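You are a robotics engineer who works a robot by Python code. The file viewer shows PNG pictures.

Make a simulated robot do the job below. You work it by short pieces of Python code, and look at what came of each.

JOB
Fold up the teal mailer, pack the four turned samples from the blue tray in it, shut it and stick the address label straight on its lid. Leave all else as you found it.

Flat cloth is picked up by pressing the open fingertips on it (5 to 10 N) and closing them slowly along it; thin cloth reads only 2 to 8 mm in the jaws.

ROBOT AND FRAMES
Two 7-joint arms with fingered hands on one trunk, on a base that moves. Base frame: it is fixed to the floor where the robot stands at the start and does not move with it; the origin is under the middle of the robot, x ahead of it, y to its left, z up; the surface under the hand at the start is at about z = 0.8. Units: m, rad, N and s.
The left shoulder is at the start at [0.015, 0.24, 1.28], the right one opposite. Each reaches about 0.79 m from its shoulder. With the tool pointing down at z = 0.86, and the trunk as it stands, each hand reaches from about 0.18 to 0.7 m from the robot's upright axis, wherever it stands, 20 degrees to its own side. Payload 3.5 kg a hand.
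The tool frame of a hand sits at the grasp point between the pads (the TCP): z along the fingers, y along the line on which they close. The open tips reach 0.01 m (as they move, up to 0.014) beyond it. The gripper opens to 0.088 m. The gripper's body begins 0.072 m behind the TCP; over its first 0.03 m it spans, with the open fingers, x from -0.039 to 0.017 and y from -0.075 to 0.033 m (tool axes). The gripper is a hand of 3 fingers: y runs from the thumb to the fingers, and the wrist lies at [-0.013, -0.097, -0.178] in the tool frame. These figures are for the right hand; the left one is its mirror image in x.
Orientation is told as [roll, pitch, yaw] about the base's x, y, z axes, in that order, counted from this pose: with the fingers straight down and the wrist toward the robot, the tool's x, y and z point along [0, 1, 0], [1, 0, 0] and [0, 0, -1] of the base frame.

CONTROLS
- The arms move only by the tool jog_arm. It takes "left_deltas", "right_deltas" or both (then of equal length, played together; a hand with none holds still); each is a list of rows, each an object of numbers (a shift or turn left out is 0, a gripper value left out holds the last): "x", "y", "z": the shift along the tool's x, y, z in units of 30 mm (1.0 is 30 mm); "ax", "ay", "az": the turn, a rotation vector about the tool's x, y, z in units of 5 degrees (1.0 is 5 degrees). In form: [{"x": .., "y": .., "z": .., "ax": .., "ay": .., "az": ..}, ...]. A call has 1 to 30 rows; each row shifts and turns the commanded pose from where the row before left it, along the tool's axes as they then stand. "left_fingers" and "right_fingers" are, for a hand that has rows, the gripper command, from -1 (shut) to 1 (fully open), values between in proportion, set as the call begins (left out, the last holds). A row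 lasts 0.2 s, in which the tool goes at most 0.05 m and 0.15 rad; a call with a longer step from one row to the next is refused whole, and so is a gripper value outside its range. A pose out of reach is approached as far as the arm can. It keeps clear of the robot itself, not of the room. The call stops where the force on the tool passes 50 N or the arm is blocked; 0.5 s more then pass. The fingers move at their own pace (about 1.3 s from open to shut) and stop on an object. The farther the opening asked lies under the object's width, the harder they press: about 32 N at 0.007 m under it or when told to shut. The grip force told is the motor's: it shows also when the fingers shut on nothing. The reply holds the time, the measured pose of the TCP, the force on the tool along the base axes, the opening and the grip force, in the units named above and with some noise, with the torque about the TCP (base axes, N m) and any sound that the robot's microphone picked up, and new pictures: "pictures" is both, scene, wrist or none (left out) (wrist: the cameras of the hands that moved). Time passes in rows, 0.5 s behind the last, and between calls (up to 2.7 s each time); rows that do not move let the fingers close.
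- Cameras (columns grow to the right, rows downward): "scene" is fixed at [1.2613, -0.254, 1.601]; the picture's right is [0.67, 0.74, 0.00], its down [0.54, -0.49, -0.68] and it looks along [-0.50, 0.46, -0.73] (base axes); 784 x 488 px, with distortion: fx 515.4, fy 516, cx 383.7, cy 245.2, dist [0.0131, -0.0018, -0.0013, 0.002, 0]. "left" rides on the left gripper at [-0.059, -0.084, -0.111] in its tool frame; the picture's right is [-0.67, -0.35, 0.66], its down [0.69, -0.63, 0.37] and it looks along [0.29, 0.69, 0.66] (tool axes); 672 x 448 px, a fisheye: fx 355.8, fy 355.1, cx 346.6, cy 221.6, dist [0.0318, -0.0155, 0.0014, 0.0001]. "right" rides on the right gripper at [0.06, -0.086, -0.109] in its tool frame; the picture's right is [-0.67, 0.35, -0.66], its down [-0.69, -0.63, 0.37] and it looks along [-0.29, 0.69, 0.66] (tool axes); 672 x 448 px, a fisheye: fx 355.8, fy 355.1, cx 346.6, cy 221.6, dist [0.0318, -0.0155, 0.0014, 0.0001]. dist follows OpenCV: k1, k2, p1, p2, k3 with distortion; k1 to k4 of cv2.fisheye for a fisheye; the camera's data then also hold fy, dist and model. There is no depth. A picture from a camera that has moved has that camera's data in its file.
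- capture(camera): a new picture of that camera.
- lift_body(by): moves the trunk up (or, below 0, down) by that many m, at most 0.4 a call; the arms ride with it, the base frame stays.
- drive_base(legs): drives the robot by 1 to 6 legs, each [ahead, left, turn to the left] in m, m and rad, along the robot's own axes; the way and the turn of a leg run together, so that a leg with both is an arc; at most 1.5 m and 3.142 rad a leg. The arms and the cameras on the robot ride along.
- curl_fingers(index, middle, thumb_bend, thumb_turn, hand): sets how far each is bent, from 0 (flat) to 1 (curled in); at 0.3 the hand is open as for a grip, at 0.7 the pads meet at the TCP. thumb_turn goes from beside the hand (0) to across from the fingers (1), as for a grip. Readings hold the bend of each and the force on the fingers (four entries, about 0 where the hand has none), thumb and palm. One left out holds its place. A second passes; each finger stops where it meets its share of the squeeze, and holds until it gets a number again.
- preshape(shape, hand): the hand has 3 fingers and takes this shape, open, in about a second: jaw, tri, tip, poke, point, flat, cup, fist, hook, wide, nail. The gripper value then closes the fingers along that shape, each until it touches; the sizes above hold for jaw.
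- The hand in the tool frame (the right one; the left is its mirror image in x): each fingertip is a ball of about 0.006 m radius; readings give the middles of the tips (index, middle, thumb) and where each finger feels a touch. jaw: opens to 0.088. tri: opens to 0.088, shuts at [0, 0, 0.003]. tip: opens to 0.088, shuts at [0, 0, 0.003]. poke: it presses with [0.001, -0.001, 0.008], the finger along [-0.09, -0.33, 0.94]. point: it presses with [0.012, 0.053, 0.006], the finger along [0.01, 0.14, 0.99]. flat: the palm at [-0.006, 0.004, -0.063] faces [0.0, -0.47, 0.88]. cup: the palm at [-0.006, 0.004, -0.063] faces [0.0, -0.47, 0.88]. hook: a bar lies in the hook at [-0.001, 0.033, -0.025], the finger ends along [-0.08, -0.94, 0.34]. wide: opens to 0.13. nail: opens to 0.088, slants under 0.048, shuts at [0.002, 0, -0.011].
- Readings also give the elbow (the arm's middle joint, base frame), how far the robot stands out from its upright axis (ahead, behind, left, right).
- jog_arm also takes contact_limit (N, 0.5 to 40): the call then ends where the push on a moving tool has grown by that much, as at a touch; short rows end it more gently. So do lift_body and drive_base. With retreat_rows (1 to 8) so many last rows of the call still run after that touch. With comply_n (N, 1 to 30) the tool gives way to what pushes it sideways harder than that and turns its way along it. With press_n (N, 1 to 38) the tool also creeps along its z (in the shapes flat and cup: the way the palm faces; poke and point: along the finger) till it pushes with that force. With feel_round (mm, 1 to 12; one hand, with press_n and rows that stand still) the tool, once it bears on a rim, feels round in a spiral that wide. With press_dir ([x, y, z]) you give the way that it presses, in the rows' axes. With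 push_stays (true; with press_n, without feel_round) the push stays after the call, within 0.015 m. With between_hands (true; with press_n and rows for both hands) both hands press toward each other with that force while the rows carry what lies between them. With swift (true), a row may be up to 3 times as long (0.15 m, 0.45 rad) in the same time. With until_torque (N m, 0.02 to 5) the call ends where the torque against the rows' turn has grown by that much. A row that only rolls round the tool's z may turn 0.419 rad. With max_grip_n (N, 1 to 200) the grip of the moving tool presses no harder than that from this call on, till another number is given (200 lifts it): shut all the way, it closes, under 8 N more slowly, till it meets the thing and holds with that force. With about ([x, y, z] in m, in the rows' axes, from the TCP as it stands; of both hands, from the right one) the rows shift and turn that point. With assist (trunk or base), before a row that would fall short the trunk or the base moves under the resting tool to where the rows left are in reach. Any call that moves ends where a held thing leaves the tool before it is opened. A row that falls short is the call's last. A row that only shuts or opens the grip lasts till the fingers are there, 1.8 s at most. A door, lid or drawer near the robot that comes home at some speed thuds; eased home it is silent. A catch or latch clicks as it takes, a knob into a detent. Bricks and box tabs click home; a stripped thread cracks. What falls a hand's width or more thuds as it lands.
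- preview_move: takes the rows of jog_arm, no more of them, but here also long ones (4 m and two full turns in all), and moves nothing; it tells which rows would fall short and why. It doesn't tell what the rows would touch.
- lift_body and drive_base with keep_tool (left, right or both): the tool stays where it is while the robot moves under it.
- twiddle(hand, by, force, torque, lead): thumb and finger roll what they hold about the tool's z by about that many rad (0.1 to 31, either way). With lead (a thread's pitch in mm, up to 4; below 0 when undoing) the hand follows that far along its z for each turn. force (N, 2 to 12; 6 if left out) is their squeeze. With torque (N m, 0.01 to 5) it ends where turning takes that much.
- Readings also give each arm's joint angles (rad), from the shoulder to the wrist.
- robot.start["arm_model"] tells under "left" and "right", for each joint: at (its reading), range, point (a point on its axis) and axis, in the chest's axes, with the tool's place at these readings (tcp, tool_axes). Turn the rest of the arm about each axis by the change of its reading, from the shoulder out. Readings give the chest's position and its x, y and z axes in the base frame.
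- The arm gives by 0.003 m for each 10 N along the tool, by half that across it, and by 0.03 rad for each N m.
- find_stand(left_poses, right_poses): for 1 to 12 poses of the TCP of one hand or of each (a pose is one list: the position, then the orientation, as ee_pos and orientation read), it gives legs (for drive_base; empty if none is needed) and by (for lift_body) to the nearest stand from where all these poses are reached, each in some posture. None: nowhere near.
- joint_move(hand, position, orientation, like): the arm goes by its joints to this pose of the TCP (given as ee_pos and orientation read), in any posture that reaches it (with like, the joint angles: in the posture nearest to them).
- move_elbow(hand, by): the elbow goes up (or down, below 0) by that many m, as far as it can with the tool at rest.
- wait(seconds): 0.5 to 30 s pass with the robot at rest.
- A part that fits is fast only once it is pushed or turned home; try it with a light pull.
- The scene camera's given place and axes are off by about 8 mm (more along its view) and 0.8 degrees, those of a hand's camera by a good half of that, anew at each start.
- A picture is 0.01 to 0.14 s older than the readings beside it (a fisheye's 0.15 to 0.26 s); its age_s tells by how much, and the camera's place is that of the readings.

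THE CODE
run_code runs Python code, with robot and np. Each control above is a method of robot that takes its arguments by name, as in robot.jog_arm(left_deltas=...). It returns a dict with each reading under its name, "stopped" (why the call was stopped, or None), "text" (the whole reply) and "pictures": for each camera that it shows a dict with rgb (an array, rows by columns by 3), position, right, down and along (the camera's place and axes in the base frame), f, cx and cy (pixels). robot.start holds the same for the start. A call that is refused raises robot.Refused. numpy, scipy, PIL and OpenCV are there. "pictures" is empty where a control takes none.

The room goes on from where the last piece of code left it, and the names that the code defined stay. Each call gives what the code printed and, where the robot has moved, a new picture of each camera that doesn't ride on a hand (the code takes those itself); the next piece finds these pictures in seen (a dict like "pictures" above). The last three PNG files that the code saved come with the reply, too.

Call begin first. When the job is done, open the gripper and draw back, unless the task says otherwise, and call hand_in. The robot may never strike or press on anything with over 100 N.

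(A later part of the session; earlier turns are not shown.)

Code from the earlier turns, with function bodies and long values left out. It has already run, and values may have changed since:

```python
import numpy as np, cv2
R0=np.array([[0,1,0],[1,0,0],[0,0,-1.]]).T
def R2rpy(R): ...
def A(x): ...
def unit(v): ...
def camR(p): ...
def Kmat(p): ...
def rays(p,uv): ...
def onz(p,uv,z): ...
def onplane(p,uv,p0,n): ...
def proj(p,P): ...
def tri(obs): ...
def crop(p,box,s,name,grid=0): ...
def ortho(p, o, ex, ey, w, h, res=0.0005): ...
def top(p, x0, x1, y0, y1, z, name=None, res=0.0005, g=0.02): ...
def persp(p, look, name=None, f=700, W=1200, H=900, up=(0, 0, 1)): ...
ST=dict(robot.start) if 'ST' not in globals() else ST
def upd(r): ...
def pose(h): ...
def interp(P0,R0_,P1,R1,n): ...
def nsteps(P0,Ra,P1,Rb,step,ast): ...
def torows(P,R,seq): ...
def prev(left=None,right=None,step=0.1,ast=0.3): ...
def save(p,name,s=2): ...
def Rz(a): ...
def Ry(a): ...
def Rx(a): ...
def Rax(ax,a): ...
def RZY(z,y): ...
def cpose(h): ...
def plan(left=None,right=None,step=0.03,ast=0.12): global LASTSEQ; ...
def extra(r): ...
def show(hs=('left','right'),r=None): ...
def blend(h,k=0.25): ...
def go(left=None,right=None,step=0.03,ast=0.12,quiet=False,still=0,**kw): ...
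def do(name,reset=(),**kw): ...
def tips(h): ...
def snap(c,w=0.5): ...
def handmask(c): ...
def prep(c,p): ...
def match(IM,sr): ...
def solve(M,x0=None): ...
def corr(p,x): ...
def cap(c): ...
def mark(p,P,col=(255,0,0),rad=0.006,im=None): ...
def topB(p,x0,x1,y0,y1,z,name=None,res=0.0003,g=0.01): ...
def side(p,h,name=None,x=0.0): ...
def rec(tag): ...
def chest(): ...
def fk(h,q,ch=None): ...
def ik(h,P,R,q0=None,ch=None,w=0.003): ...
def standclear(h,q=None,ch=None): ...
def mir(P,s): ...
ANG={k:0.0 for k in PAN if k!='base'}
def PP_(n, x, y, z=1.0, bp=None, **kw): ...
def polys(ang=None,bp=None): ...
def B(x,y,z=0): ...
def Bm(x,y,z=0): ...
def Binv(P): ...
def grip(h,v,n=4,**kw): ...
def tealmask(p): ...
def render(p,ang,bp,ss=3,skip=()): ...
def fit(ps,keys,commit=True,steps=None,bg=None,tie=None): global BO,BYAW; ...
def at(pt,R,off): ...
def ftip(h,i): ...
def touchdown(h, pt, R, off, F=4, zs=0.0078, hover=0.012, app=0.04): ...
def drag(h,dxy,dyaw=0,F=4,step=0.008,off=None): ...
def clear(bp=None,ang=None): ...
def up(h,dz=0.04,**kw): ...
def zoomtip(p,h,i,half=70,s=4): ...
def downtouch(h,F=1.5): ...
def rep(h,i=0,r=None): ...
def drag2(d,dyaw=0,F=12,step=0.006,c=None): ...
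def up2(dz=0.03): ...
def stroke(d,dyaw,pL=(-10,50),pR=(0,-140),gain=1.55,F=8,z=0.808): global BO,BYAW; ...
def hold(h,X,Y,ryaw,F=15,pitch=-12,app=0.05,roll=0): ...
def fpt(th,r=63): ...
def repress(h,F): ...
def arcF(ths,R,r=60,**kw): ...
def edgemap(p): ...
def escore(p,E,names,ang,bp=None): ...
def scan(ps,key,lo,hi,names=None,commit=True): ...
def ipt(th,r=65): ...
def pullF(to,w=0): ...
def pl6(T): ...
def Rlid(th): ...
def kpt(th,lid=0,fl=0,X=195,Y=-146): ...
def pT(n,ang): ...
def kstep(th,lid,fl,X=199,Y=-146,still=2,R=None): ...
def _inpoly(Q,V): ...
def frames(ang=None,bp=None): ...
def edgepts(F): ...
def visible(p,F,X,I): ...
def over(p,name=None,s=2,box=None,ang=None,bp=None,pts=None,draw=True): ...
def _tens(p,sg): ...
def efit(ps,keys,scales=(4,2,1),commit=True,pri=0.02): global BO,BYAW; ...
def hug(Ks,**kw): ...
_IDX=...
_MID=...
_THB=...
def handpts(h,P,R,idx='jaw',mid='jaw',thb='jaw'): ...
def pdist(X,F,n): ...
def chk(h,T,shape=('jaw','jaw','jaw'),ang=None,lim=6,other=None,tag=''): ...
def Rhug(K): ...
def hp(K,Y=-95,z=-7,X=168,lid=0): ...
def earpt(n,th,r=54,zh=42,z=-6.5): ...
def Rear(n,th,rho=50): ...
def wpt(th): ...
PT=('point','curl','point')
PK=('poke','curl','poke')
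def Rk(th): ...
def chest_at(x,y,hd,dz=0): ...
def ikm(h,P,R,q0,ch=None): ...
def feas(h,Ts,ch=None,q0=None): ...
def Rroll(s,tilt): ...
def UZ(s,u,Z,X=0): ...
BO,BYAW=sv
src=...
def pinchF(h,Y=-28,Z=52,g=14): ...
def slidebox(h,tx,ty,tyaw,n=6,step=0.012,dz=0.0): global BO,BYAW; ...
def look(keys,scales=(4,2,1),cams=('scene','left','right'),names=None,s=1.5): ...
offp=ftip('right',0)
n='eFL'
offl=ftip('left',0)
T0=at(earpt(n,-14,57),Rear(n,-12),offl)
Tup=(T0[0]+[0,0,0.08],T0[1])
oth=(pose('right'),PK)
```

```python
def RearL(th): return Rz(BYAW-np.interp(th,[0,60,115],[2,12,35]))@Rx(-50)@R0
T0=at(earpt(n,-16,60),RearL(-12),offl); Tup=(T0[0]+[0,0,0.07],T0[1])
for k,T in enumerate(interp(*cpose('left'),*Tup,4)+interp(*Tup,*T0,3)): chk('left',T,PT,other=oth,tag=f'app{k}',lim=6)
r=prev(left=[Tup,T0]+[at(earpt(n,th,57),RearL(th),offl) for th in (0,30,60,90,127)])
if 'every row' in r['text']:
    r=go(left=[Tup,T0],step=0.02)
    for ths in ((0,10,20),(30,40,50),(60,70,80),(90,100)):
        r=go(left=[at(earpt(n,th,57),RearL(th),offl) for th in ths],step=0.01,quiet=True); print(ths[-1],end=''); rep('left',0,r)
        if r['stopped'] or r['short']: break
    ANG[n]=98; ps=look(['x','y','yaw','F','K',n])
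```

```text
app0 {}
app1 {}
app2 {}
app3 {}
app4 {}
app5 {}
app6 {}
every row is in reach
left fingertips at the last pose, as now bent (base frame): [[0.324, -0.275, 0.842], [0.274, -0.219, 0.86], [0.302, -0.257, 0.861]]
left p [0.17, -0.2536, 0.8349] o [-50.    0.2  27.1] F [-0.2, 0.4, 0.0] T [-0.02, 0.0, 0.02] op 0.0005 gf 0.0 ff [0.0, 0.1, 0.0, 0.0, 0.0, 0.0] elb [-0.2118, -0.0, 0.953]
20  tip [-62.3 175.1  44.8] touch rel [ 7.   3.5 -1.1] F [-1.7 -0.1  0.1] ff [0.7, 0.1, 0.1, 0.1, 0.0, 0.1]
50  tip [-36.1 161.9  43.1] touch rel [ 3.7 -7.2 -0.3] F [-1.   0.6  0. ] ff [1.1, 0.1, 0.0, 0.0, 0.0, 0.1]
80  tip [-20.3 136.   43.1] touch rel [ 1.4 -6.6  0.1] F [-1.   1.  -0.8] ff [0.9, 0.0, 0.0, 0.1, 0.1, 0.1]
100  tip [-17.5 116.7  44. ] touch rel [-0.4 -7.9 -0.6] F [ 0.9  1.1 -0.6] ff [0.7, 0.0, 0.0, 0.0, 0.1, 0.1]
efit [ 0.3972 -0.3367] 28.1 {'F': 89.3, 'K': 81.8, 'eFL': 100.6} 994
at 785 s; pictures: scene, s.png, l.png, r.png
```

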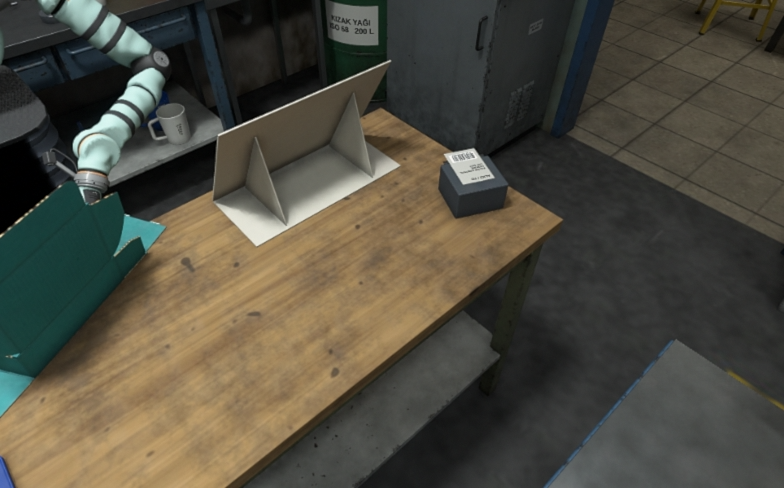

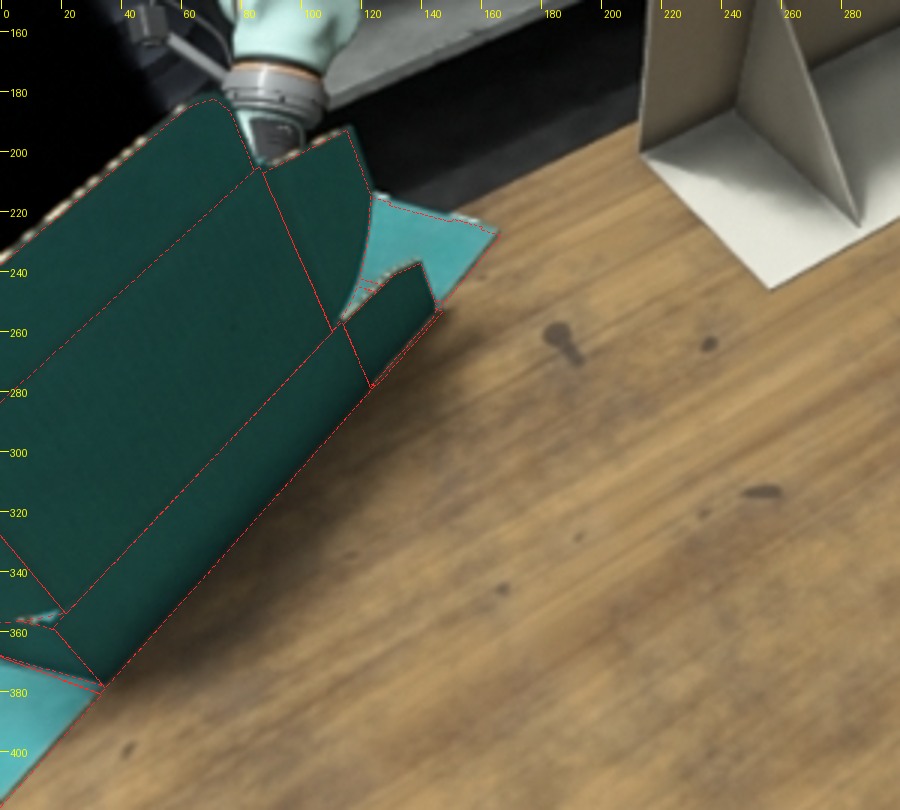

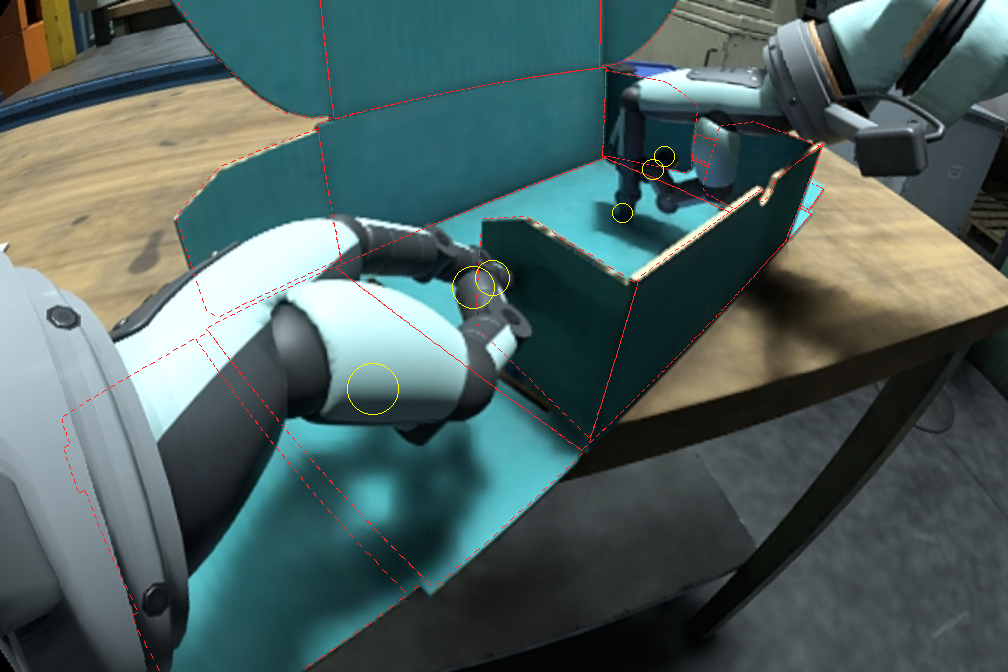

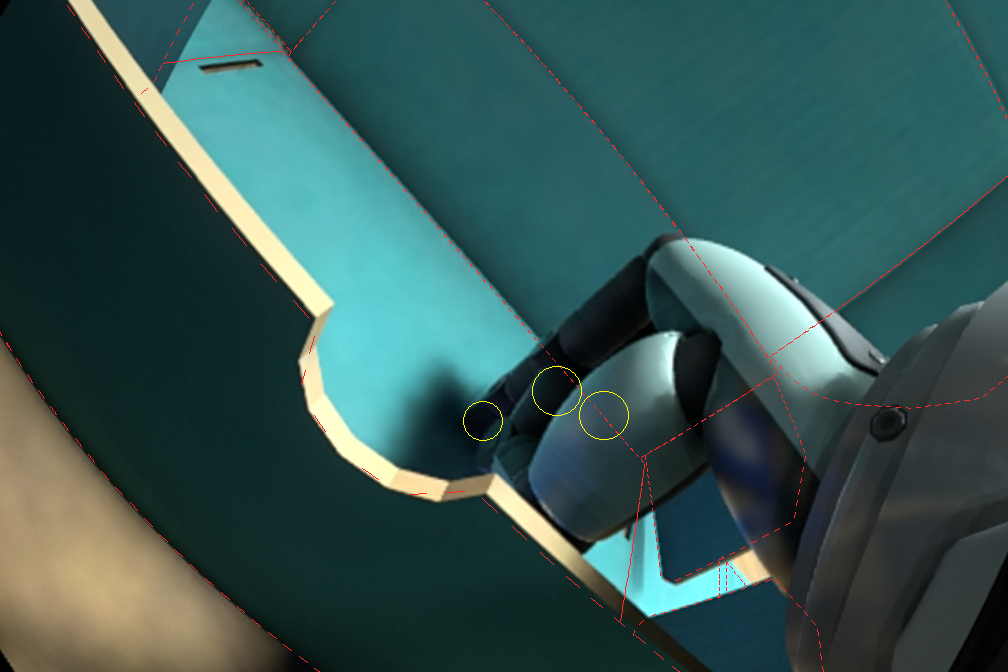

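```python
r=go(left=[at(earpt(n,th,56),RearL(th),offl) for th in (110,120,128)],step=0.008,quiet=True); rep('left',0,r)
r=go(left=[at(earpt(n,th,56),RearL(th),offl) for th in (110,90,70)],step=0.012,quiet=True); rep('left',0,r)
ANG[n]=83; ps=look(['x','y','yaw','F','K',n,'eKL','dL'],cams=('scene','left'))
n='eKL'
def RkL(th): return Rz(BYAW-np.interp(th,[0,100,126],[20,33,24]))@Rx(-50)@R0
T0=at(earpt(n,-13,63),RkL(0),offl); Ta=at(Bm(-20,218,60),RkL(0),offl); Tb=at(Bm(102,218,50),RkL(0),offl); oth=(pose('right'),PK)
for k,T in enumerate(interp(*cpose('left'),*Ta,3)+interp(*Ta,*Tb,5)+interp(*Tb,*T0,3)): chk('left',T,PT,other=oth,tag=f'app{k}',lim=8)
for th in (-5,0,30,60,90,105,118,126): chk('left',at(earpt(n,th,62),RkL(th),offl),PT,ang={n:max(th,0)},other=oth,tag=th)
r=prev(left=[Ta,Tb,T0]+[at(earpt(n,th,62),RkL(th),offl) for th in (0,30,60,90,126)])
print(feas('left',[Ta,Tb,T0,at(earpt(n,60,62),RkL(60),offl)]))
```

```text
tip [-27.3  89.   43.2] touch rel [ 1.  -8.3 -0. ] F [ 0.5  0.9 -0.6] ff [0.9, 0.0, 0.0, 0.0, 0.0, 0.0]
  tip [-27.  143.5  43.7] touch rel None F [-0.1 -0.2 -0.3] ff [0.0, 0.0, 0.0, 0.1, 0.0, 0.0]
efit [ 0.3965 -0.3366] 27.9 {'F': 87.3, 'K': 81.4, 'eFL': 81.6, 'eKL': 1.7, 'dL': 0.7} 816
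app0 {}
app1 {}
app2 {}
app3 {}
app4 {}
app5 {}
app6 {}
app7 {}
app8 {}
app9 {}
app10 {'thumb3-eKL': 5}
-5 {}
0 {'index1-eKL': 5, 'index2-eKL': 3}
30 {'index2-eKL': 3}
60 {'index2-eKL': 1}
90 {'index2-eKL': 0}
105 {'index2-eKL': -1}
118 {'thumb2-eFL': 2, 'thumb3-eFL': 2, 'index1-eKL': 5, 'index2-eKL': -1}
126 {'middle1-eFL': 4, 'middle2-eFL': 4, 'thumb2-eFL': 3, 'thumb3-eFL': 4, 'index1-eKL': 5, 'index2-eKL': -2}
every row is in reach
left fingertips at the last pose, as now bent (base frame): [[0.383, -0.245, 0.852], [0.322, -0.199, 0.867], [0.357, -0.231, 0.869]]
0/0.37j4/s16 0/0.73j4/s5 0/0.82j4/s7 0/0.66j4/s12
at 789 s; pictures: scene, s.png, l.png
```

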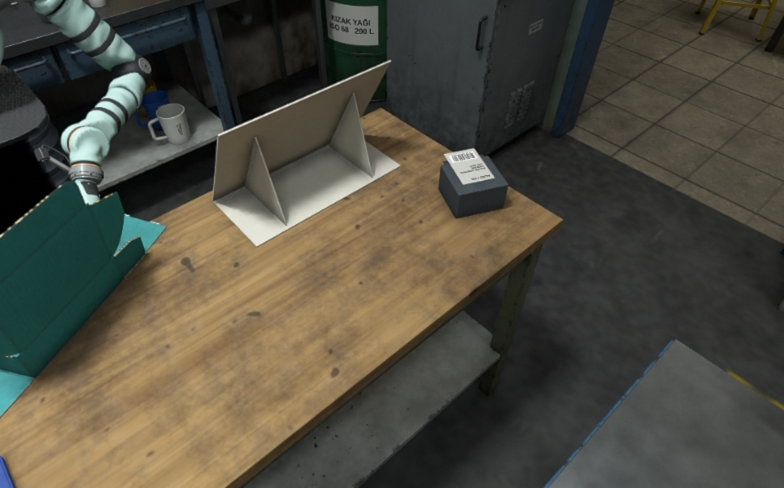

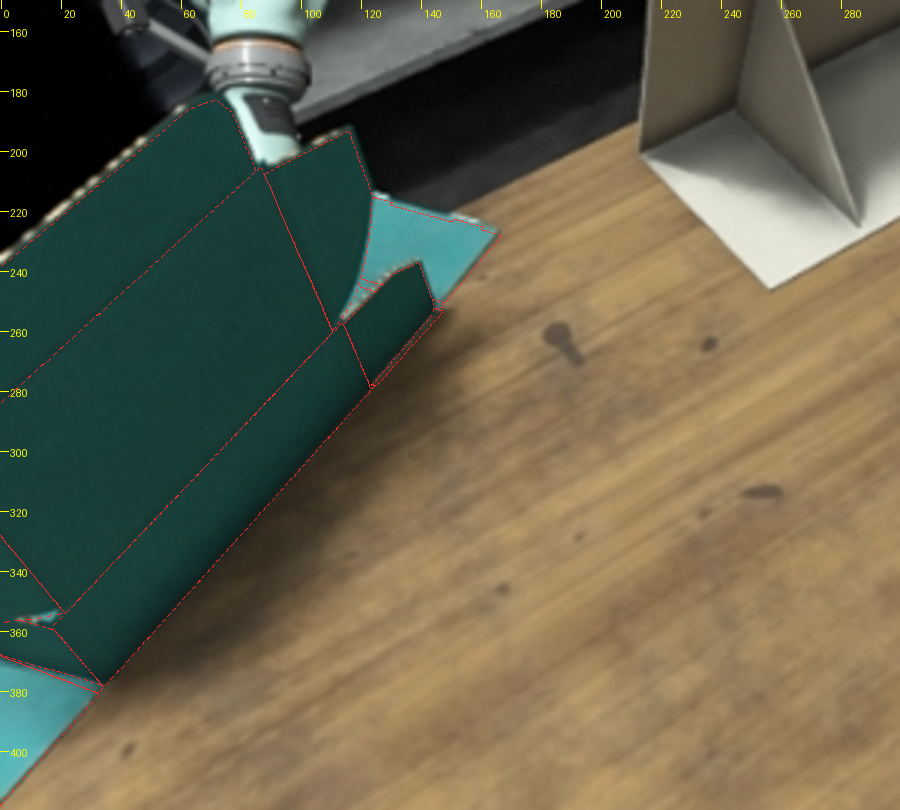

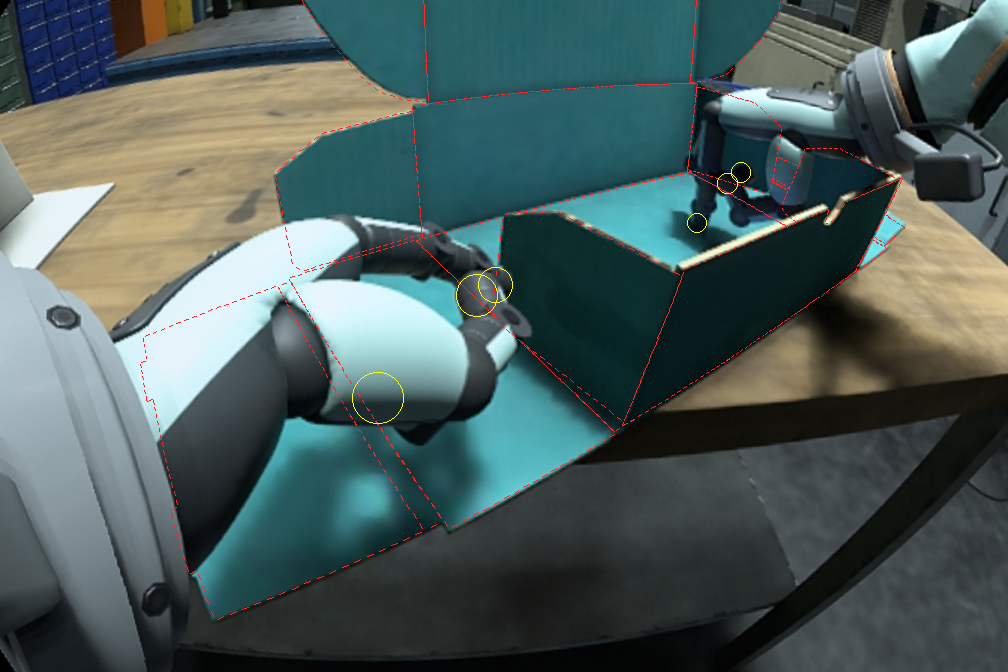

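```python
offl=ftip('left',0); print(offl)
T0=at(earpt(n,-12,63),RkL(0),offl); Ta=at(Bm(-20,212,60),RkL(0),offl); Tb=at(Bm(100,212,50),RkL(0),offl)
r=go(left=Ta,step=0.02,quiet=True); print(standclear('left'))
r=go(left=at(Bm(50,212,54),RkL(0),offl),step=0.02,quiet=True); print(standclear('left'))
r=go(left=[Tb,T0],step=0.015); print(standclear('left'))
for ths in ((0,10,20),(30,40,50),(60,70,80),(90,100)):
    r=go(left=[at(earpt(n,th,62),RkL(th),offl) for th in ths],step=0.01,quiet=True); print(ths[-1],end=''); rep('left',0,r)
    if r['stopped'] or r['short']: break
ANG[n]=100; ps=look(['x','y','yaw','F','K',n],cams=('scene','left'))
```

```text
[-0.0118  0.0519 -0.0003]
0.161
0.098
left p [0.3534, -0.1317, 0.8307] o [-50.    0.3   7.8] F [0.0, -1.4, 1.0] T [0.03, 0.01, -0.01] op 0.0804 gf 0.1 ff [0.1, 0.0, 0.0, 0.0, 0.0, 0.0] elb [0.0307, 0.1679, 1.0369]
0.068
20  tip [ 72.9 178.2  43.2] touch rel [-5.8 -1.4  0.5] F [ 0.6 -0.3  0.3] ff [0.7, 0.0, 0.1, 0.1, 0.1, 0.1]
50  tip [ 42.5 161.7  48.2] touch rel [-3.6 -4.1 -0.2] F [ 0.6  0.1 -0.5] ff [0.9, 0.0, 0.1, 0.0, 0.0, 0.0]
80  tip [ 25.8 133.3  51.5] touch rel [-0.1 -5.8  0.4] F [0.2 0.6 0.1] ff [0.7, 0.0, 0.0, 0.0, 0.0, 0.1]
100  tip [ 21.5 113.3  51.5] touch rel [ 0.6 -6.2  0.6] F [0.3 0.6 0. ] ff [0.6, 0.0, 0.0, 0.0, 0.0, 0.1]
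efit [ 0.3957 -0.3375] 28.2 {'F': 91.1, 'K': 85.0, 'eKL': 102.5} 748
at 798 s; pictures: scene, s.png, l.png
```

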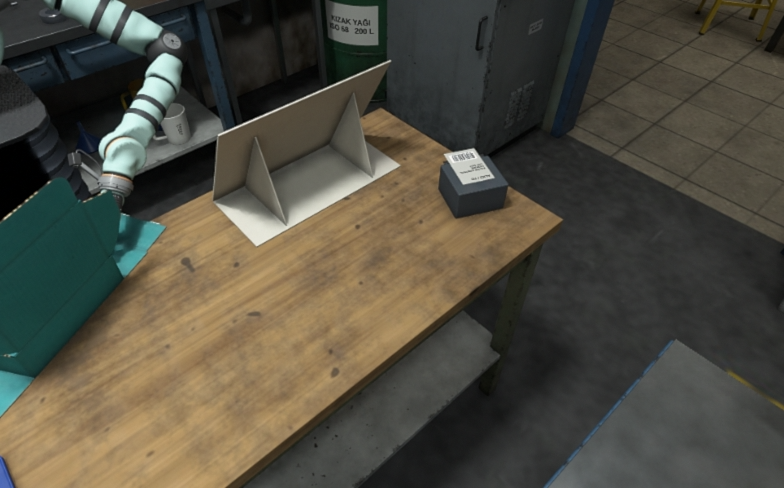

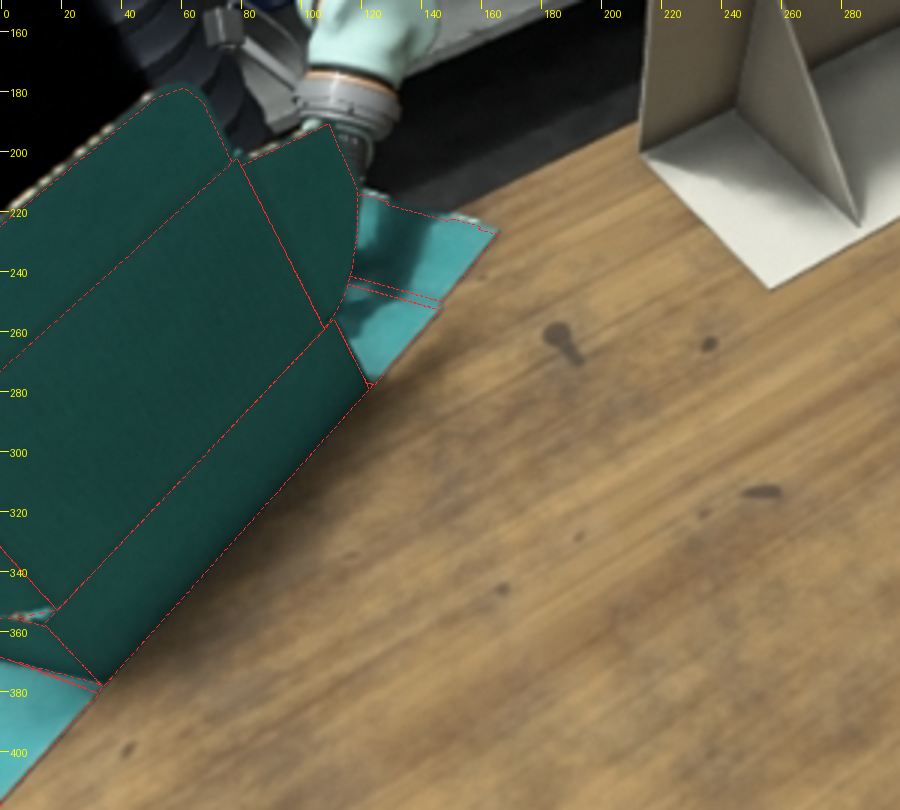

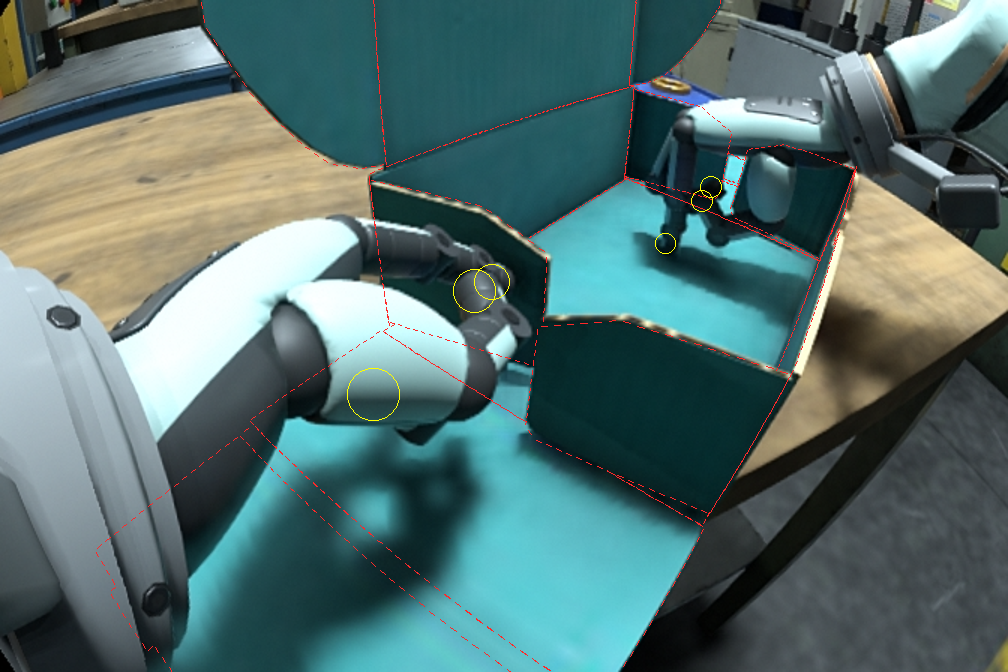

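```python
r=go(left=[at(earpt(n,th,60),RkL(th),offl) for th in (110,118,126)],step=0.008,quiet=True); rep('left',0,r)
r=go(left=[at(earpt(n,th,60),RkL(th),offl) for th in (110,95)]+[at(Bm(15,180,60),RkL(100),offl)],step=0.012,quiet=True); rep('left',0,r)
ANG[n]=83; ps=look(['x','y','yaw','F','K',n,'eFL'],cams=('scene','left'))
oth=(pose('right'),PK)
def lp(a,X=-45,Y=256,z=-6.5,c=10): return PP_('iL',X,Y,z,oL=a,sL=c,iL=c)
for yw,ro in ((0,80),(-10,80),(10,75)):
    Rl=Rz(yw)@Rx(-ro)@R0; print('--',yw,ro)
    for a,c in ((-8,0),(0,0),(20,10),(50,10),(88,10)):
        T=at(lp(a,c=c),Rl,offl); chk('left',T,PT,ang=dict(oL=max(a,0),sL=c,iL=c),other=oth,tag=(a,lp(a,c=c).round(3).tolist()))
    print(feas('left',[at(lp(a),Rl,offl) for a in (-10,40,88)]))
```

```text
tip [29.6 86.7 48. ] touch rel [ 2.3 -7.1 -0.1] F [-1.5  1.7  0.5] ff [0.8, 0.1, 0.0, 0.0, 0.3, 0.0]
  tip [ 15.8 180.2  58.3] touch rel None F [-0.1  0.   0. ] ff [0.1, 0.0, 0.0, 0.0, 0.1, 0.0]
efit [ 0.3968 -0.3371] 28.2 {'F': 90.8, 'K': 82.0, 'eKL': 81.1, 'eFL': 84.9} 905
-- 0 80
(-8, [0.237, -0.135, 0.775]) {}
(0, [0.236, -0.133, 0.794]) {'index1-iL': -3, 'index2-iL': -2}
(20, [0.243, -0.145, 0.859]) {'index1-iL': 5, 'index2-iL': 0}
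(50, [0.264, -0.185, 0.912]) {'index2-iL': -1}
(88, [0.304, -0.259, 0.935]) {'index2-iL': -1}
0/1.01j4/s14 0/0.56j4/s16 0/0.53j4/s21
-- -10 80
(-8, [0.237, -0.135, 0.775]) {}
(0, [0.236, -0.133, 0.794]) {'index0-iL': 3, 'index1-iL': -4, 'index2-iL': -2}
(20, [0.243, -0.145, 0.859]) {'index1-iL': 4, 'index2-iL': -1}
(50, [0.264, -0.185, 0.912]) {'index2-iL': -1}
(88, [0.304, -0.259, 0.935]) {'index2-iL': -1}
0/1.10j4/s12 0/0.65j4/s15 0/0.61j4/s18
-- 10 75
(-8, [0.237, -0.135, 0.775]) {}
(0, [0.236, -0.133, 0.794]) {'index1-iL': -4, 'index2-iL': -3}
(20, [0.243, -0.145, 0.859]) {'index1-iL': 5, 'index2-iL': 0}
(50, [0.264, -0.185, 0.912]) {'index2-iL': 0}
(88, [0.304, -0.259, 0.935]) {'index2-iL': 0}
0/0.86j4/s15 0/0.44j4/s18 0/0.44j4/s23
at 803 s; pictures: scene, s.png, l.png
```

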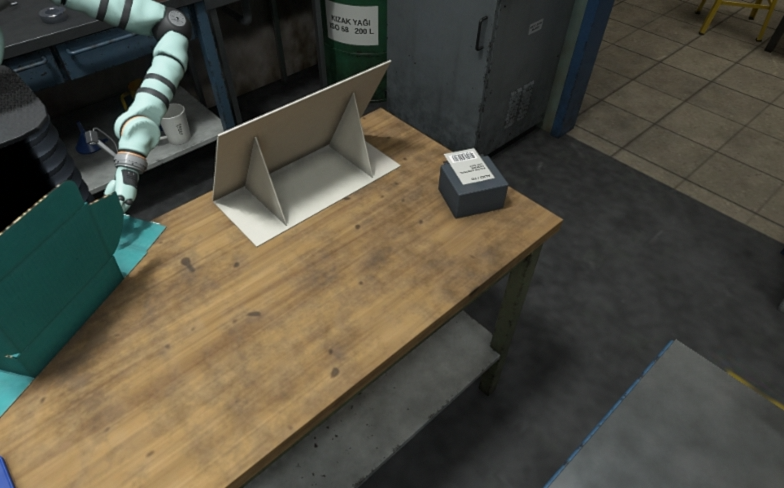

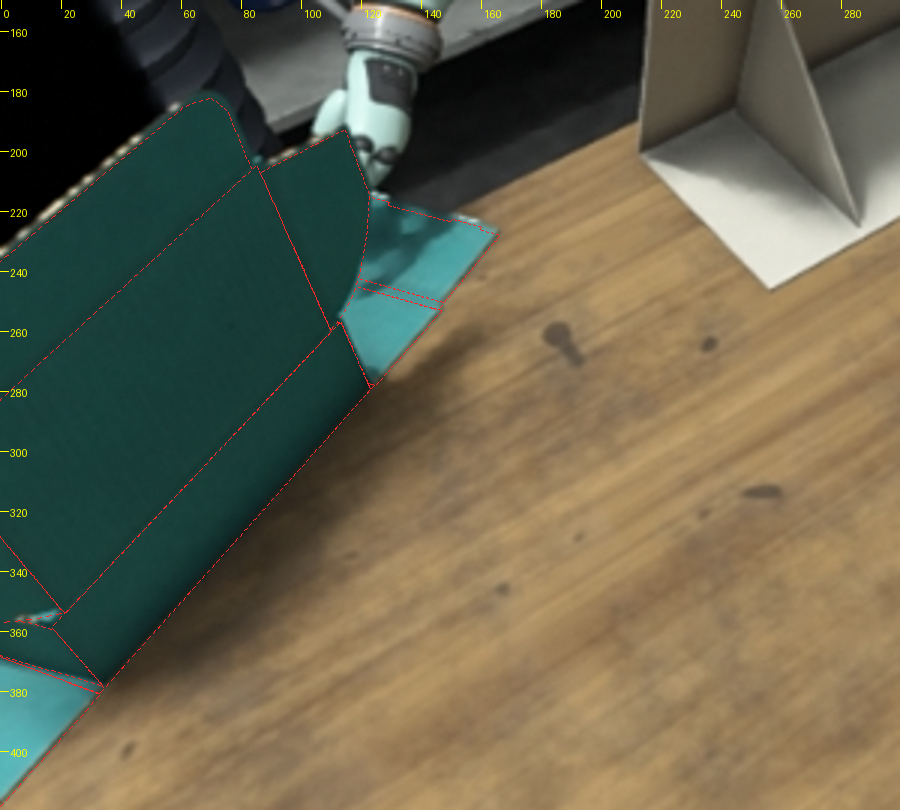

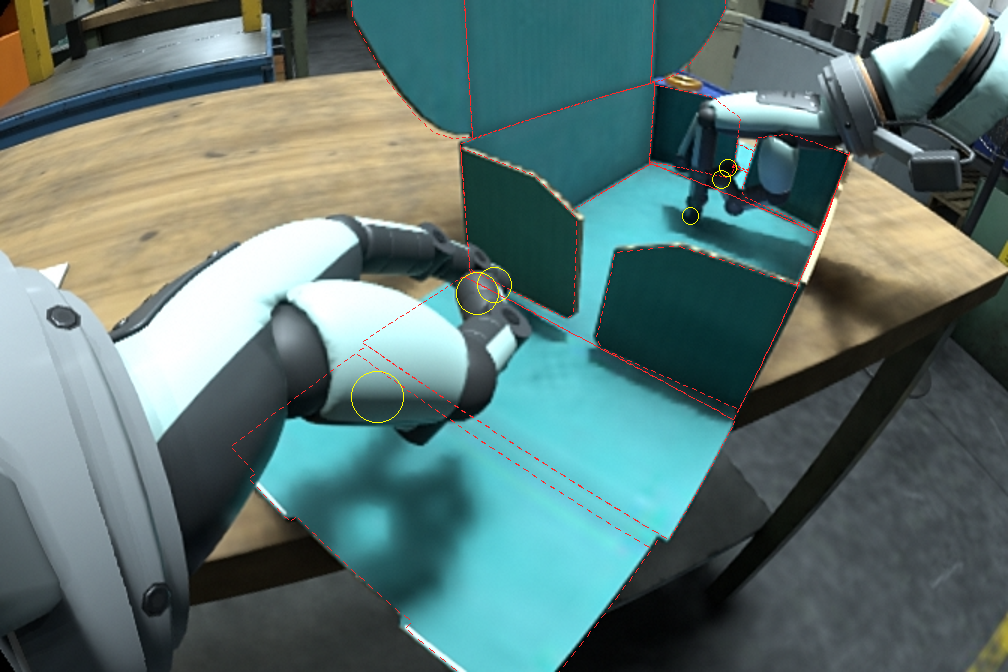

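```python
Rl=Rz(0)@Rx(-80)@R0
W=[at(Bm(-35,300,45),Rl,offl),at(Bm(-40,302,-22),Rl,offl),at(lp(-8,c=0),Rl,offl)]
cur=cpose('left')
for i,w in enumerate(W):
    for T in interp(*cur,*w,3): chk('left',T,PT,other=oth,tag=i,lim=8)
    cur=w
r=prev(left=W+[at(lp(a),Rl,offl) for a in (20,50,88)])
if 'every row' in r['text']:
    r=go(left=W,step=0.02); print(standclear('left'))
    for aa in (((0,0),(3,4)),((8,8),(14,10)),((22,10),(30,10)),((38,10),(46,10))):
        r=go(left=[at(lp(a,c=c),Rl,offl) for a,c in aa],step=0.01,quiet=True); print(aa[-1],end=''); rep('left',0,r)
        if r['stopped'] or r['short']: break
    ANG.update(oL=46,sL=10,iL=10); ps=look(['x','y','yaw','oL','sL','iL','K','F'],cams=('scene','left'))
```

```text
0 {}
0 {}
0 {}
1 {}
1 {}
1 {}
2 {}
2 {}
2 {}
every row is in reach
left fingertips at the last pose, as now bent (base frame): [[0.305, -0.26, 0.934], [0.246, -0.209, 0.924], [0.278, -0.238, 0.942]]
left p [0.1863, -0.1338, 0.7629] o [-80.    0.1   0. ] F [-0.1, 0.2, 0.0] T [-0.04, 0.01, -0.02] op 0.0804 gf 0.0 ff [0.1, 0.0, 0.0, 0.0, 0.0, 0.0] elb [-0.0418, 0.1624, 1.0061]
0.137
(3, 4)  tip [-45.  255.6   6.5] touch rel [ 5.  14.7  8.6] F [ 0.  -0.4 -0.6] ff [0.4, 0.0, 0.1, 0.0, 0.0, 0.0]
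(14, 10)  tip [-45.3 246.   43.1] touch rel [ 1.2 -5.5  4.2] F [-0.5  0.5 -0.7] ff [1.1, 0.0, 0.1, 0.0, 0.0, 0.1]
(30, 10)  tip [-43.8 232.2  78. ] touch rel [ 1.1 -7.9  2.9] F [-0.3  0.9 -0.9] ff [0.9, 0.0, 0.1, 0.1, 0.1, 0.0]
(46, 10)  tip [-45.1 204.8 105.9] touch rel [ 1.1 -5.9  2.5] F [-0.2  0.7 -0.6] ff [0.9, 0.1, 0.0, 0.0, 0.0, 0.1]
efit [ 0.3962 -0.3371] 28.0 {'oL': 49.7, 'sL': 8.5, 'iL': 3.3, 'K': 83.1, 'F': 84.1} 768
at 812 s; pictures: scene, s.png, l.png
```

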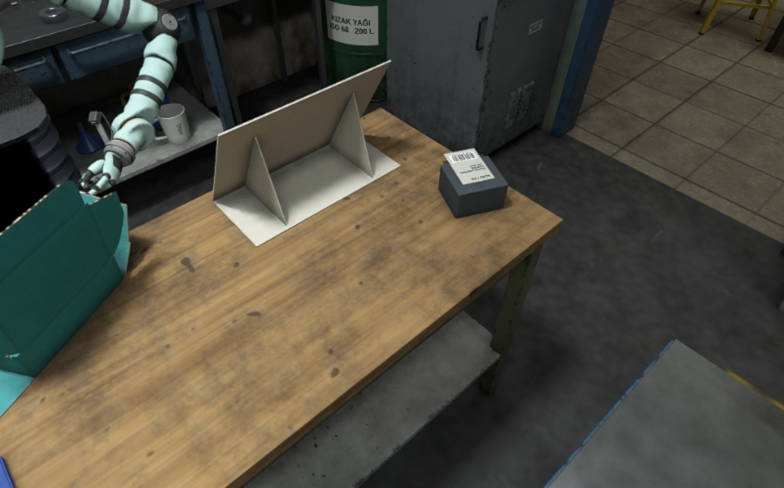

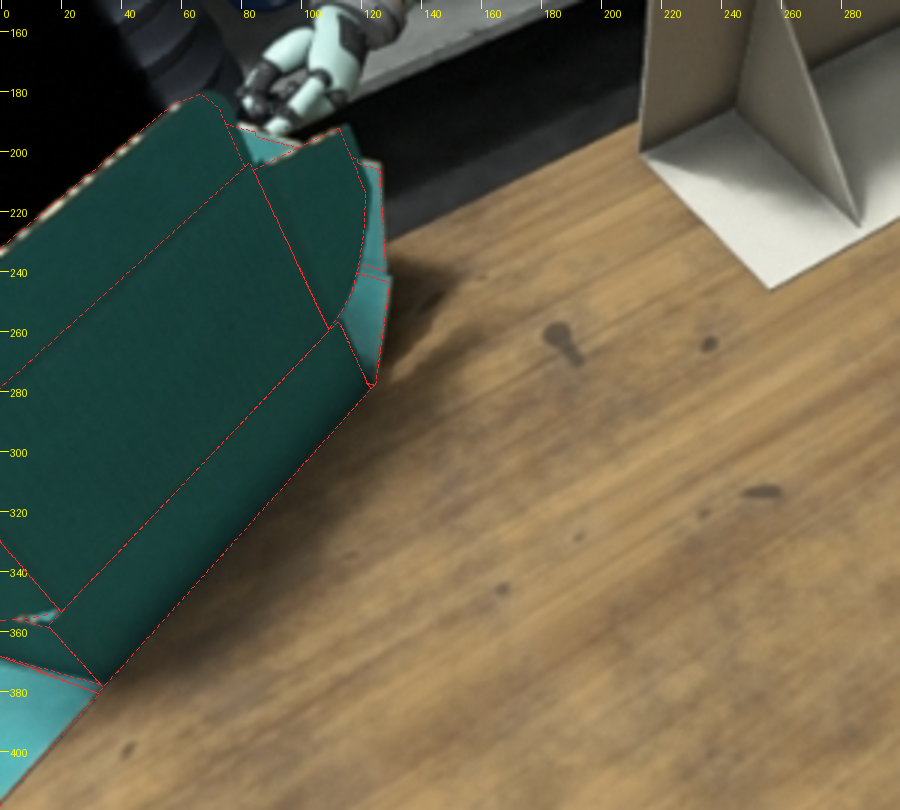

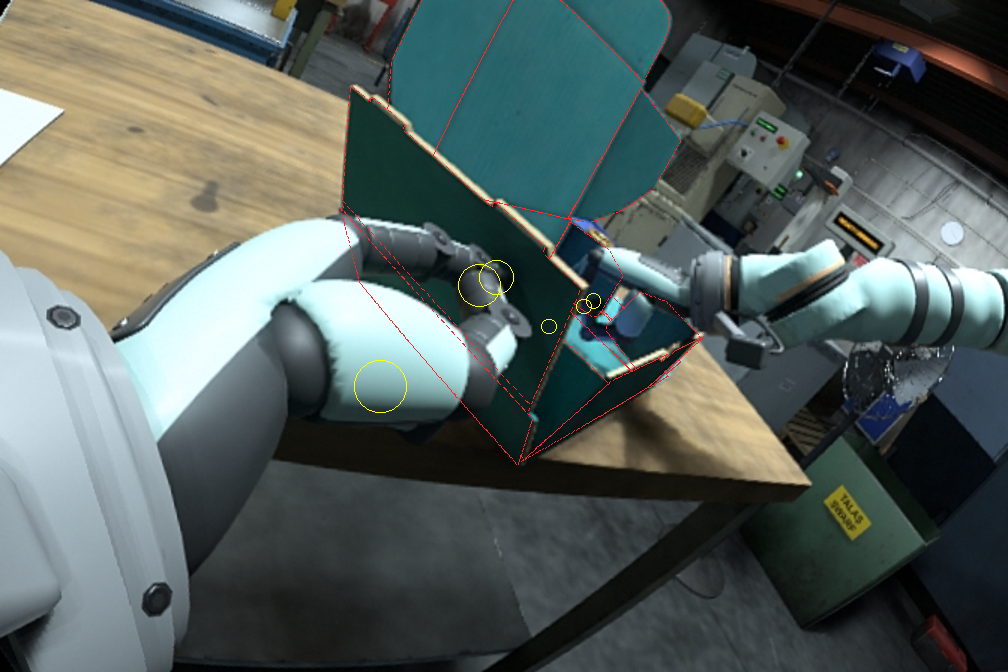

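```python
for aa in (((56,8),(64,8)),((72,8),(80,8)),((86,8),(90,10))):
    r=go(left=[at(lp(a,c=c,X=-40,Y=252),Rl,offl) for a,c in aa],step=0.01,quiet=True); print(aa[-1],end=''); rep('left',0,r)
    if r['stopped'] or r['short']: break
ANG.update(oL=89,sL=12,iL=8,eFL=90,eKL=90); ps=look(['x','y','yaw','oL','sL','iL','K','F'],cams=('scene','left','right'))
```

```text
(64, 8)  tip [-39.  171.3 122.1] touch rel [ 1.6 -6.3  2.6] F [ 0.2  0.9 -0.8] ff [0.8, 0.0, 0.0, 0.0, 0.0, 0.0]
(80, 8)  tip [-39.4 134.  130.7] touch rel [ 1.4 -6.9  2.6] F [-0.5  0.8  1.1] ff [0.9, 0.0, 0.1, 0.1, 0.0, 0.0]
(90, 10)  tip [-39.6 109.3 128.6] touch rel [ 3.9 -5.6 -3.4] F [-0.   0.8 -0.7] ff [1.1, 0.1, 0.1, 0.0, 0.0, 0.1]
efit [ 0.3981 -0.3372] 28.3 {'oL': 91.8, 'sL': 12.6, 'iL': 4.7, 'K': 83.2, 'F': 88.6} 893
at 816 s; pictures: scene, s.png, l.png, r.png
```

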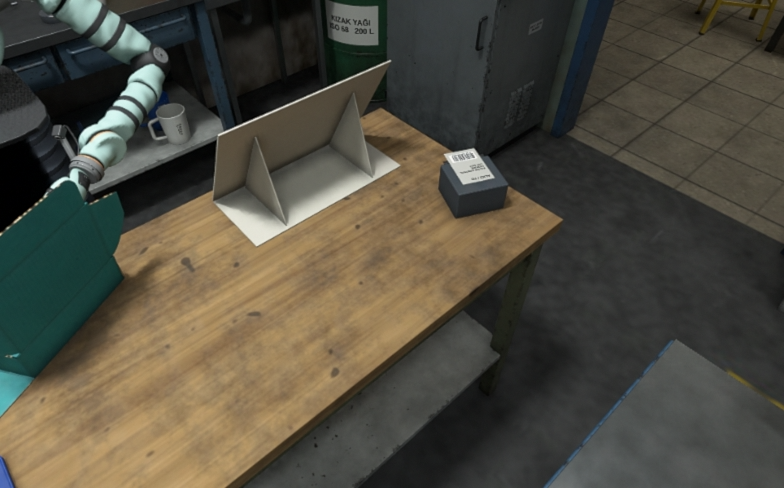

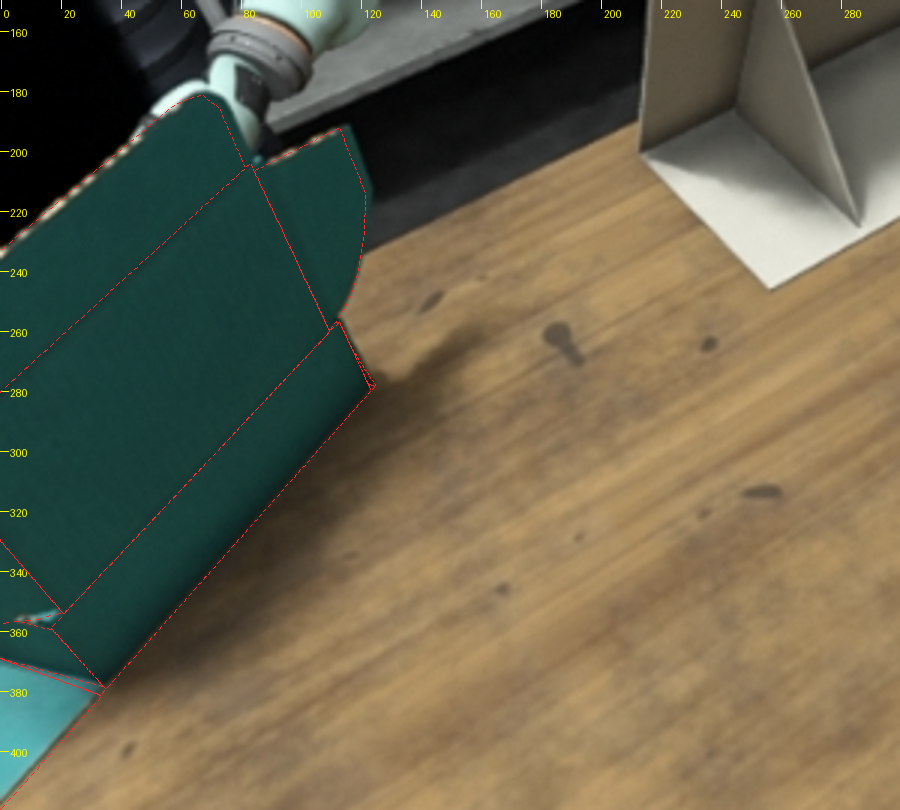

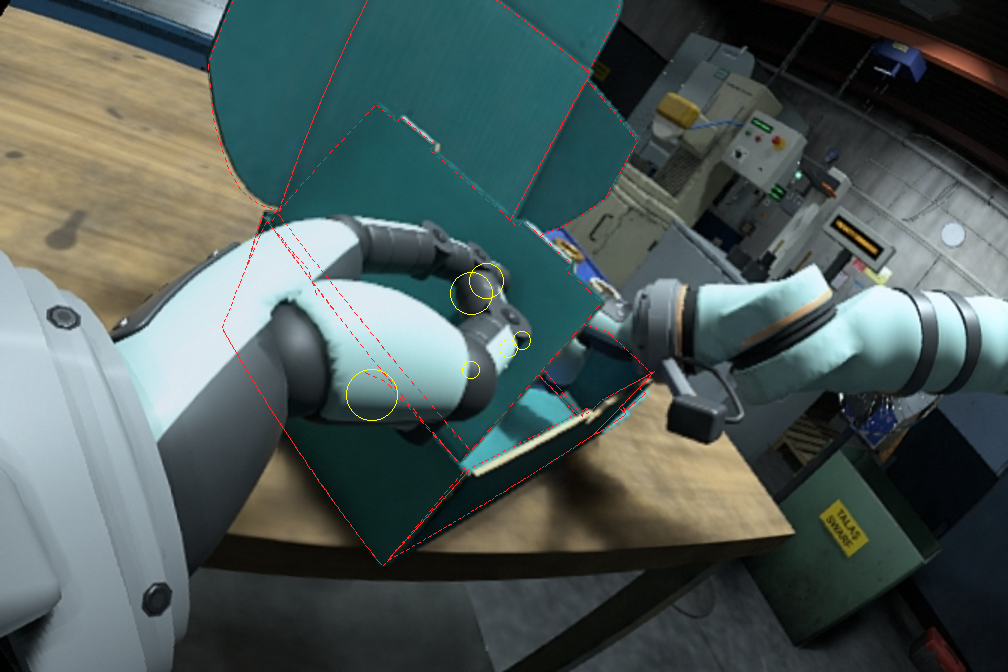

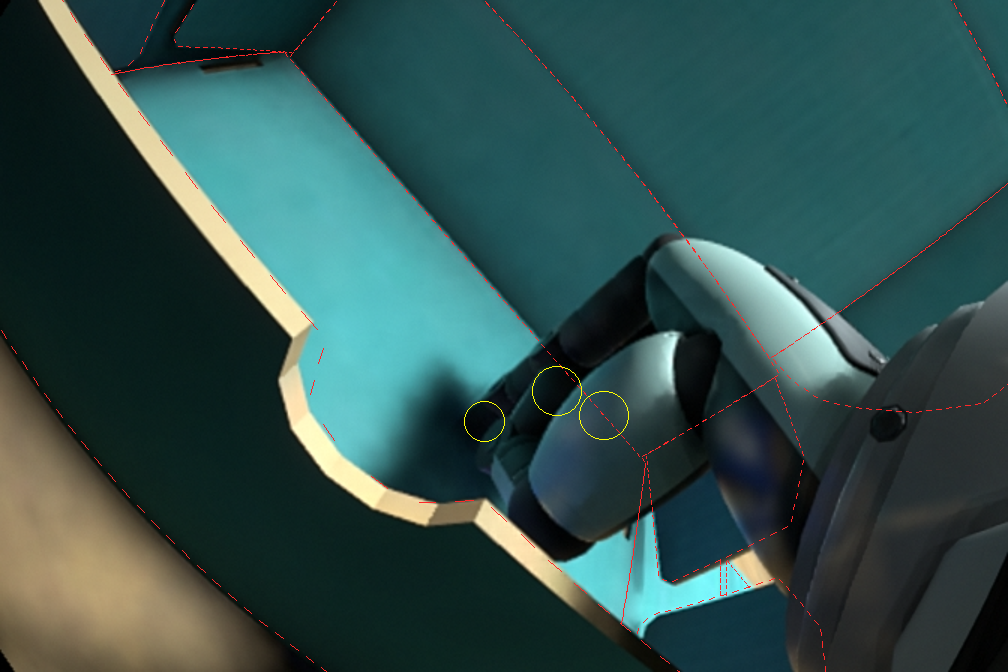

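```python
r=go(left=[at(lp(a,c=5,X=-40,Y=252),Rl,offl) for a in (75,60)]+[at(Bm(-30,245,110),Rl,offl)],step=0.015,quiet=True); rep('left',0,r)
do('preshape',shape='jaw',hand='left'); grip('left',0.5,5)
ANG.update(oL=60,sL=0,iL=0,eFL=85,eKL=82); ps=look(['x','y','yaw','oL','sL','iL','K','F'],cams=('scene','left'),scales=(6,4,2,1))
print(ST['left_fingertips'])
src='''
def jawshape(g):
    a=(g+1)/2
    for D in (_IDX,_MID,_THB): D['g']=(A(D['shut'])*(1-a)+A(D['jaw'])*a).tolist()
    return ('g','g','g')
def g_of(cc): return float(np.clip((cc-13)/86.5*2-1,-1,1))
def rollpose(s,o,phi,tilt,cc,r=50,X=0):
    n='L' if s>0 else 'R'; sp=min(90,0.6*phi); ang={'o'+n:o,'s'+n:sp,'i'+n:phi-sp}
    R=Rroll(s,tilt); f=PP_('i'+n,X,s*(200+r),-6.3,**ang); T=at(f,R,[0.002*s,cc/2000,0.003])
    th=Binv(T[0]+R@A([0,-cc/2000,0.003]))*1000
    return T,ang,th
'''
open('/workdir/runs/start0/lib13.py','w').write(src); exec(src)
ROLL=[(48,0,52,78),(60,5,50,78),(75,12,48,78),(90,20,46,78),(91,35,45,78),(91,50,45,78),(91,65,45,78),(91,78,41,78),(91,90,35,78),(91,103,28,73),(91,115,22,68),(91,125,16,62),(91,135,9,56),(91,145,4,50),(91,155,0,43),(91,165,0,35)]
oth=(pose('right'),PK)
for o,phi,tilt,cc in ROLL:
    T,ang,th=rollpose(1,o,phi,tilt,cc); chk('left',T,jawshape(g_of(cc)),ang={**ang,'eFL':90,'eKL':90},other=oth,tag=(o,phi,th[1:].round().tolist()),lim=5)
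r=prev(left=[rollpose(1,*k)[0] for k in ROLL])
```

```text
tip [-28.1 243.6 108.5] touch rel None F [-1.   0.9 -0.2] ff [0.0, 0.0, 0.1, 0.0, 0.1, 0.0]
efit [ 0.3962 -0.3359] 28.1 {'oL': 59.0, 'sL': 0.1, 'iL': 0.7, 'K': 83.1, 'F': 89.8} 772
[[-0.0057, 0.0392, 0.004], [0.0088, 0.0392, 0.0032], [0.0002, -0.0402, 0.003]]
(48, 0, [261.0, 31.0]) {'index1-iL': 1, 'index2-iL': 1, 'middle1-iL': 0, 'middle2-iL': 0}
(60, 5, [238.0, 52.0]) {'index1-iL': 4, 'index2-iL': 1, 'middle1-iL': 3, 'middle2-iL': 0}
(75, 12, [203.0, 69.0]) {'index2-iL': 1, 'middle2-iL': 0}
(90, 20, [163.0, 73.0]) {'index2-iL': 1, 'middle2-iL': 0}
(91, 35, [149.0, 69.0]) {'index2-iL': 1, 'middle2-iL': 0}
(91, 50, [137.0, 61.0]) {'index2-iL': 1, 'middle2-iL': 0}
(91, 65, [128.0, 50.0]) {'thumb3-eFL': 5, 'thumb3-oL': 1, 'index2-iL': 1, 'middle2-iL': 0}
(91, 78, [126.0, 43.0]) {'thumb3-eFL': 3, 'thumb3-oL': -1, 'index2-iL': 1, 'middle2-iL': 0}
(91, 90, [128.0, 39.0]) {'thumb3-eFL': 4, 'thumb3-oL': 1, 'index2-iL': 1, 'middle2-iL': 0}
(91, 103, [128.0, 37.0]) {'thumb3-eFL': 4, 'thumb3-oL': 1, 'index2-iL': 0, 'middle2-iL': 0}
(91, 115, [128.0, 35.0]) {'thumb3-eFL': 4, 'thumb3-oL': 1, 'index2-iL': 0, 'middle2-iL': 0}
(91, 125, [128.0, 34.0]) {'thumb3-eFL': 4, 'thumb2-oL': 4, 'thumb3-oL': 0, 'index2-iL': 0, 'middle2-iL': 0}
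(91, 135, [128.0, 34.0]) {'thumb3-eFL': 4, 'thumb2-oL': 3, 'thumb3-oL': 1, 'thumb2-sL': 4, 'index2-iL': 0, 'middle2-iL': 0}
(91, 145, [129.0, 32.0]) {'thumb3-eFL': 5, 'thumb1-oL': 4, 'thumb2-oL': 2, 'thumb3-oL': 1, 'thumb1-sL': 4, 'thumb2-sL': 3, 'index2-iL': 0, 'middle2-iL': 0}
(91, 155, [129.0, 30.0]) {'thumb3-eFL': 5, 'thumb1-oL': 2, 'thumb2-oL': 2, 'thumb3-oL': 1, 'thumb1-sL': 2, 'thumb2-sL': 2, 'index2-iL': 0, 'middle2-iL': 0}
(91, 165, [129.0, 26.0]) {'thumb3-eFL': 5, 'thumb1-oL': 3, 'thumb2-oL': 3, 'thumb3-oL': 1, 'thumb1-sL': 3, 'thumb2-sL': 4, 'index2-iL': 0, 'middle2-iL': 0}
every row is in reach
left fingertips at the last pose, as now bent (base frame): [[0.355, -0.276, 0.825], [0.368, -0.269, 0.826], [0.323, -0.204, 0.826]]
at 822 s; pictures: scene, s.png, l.png
```

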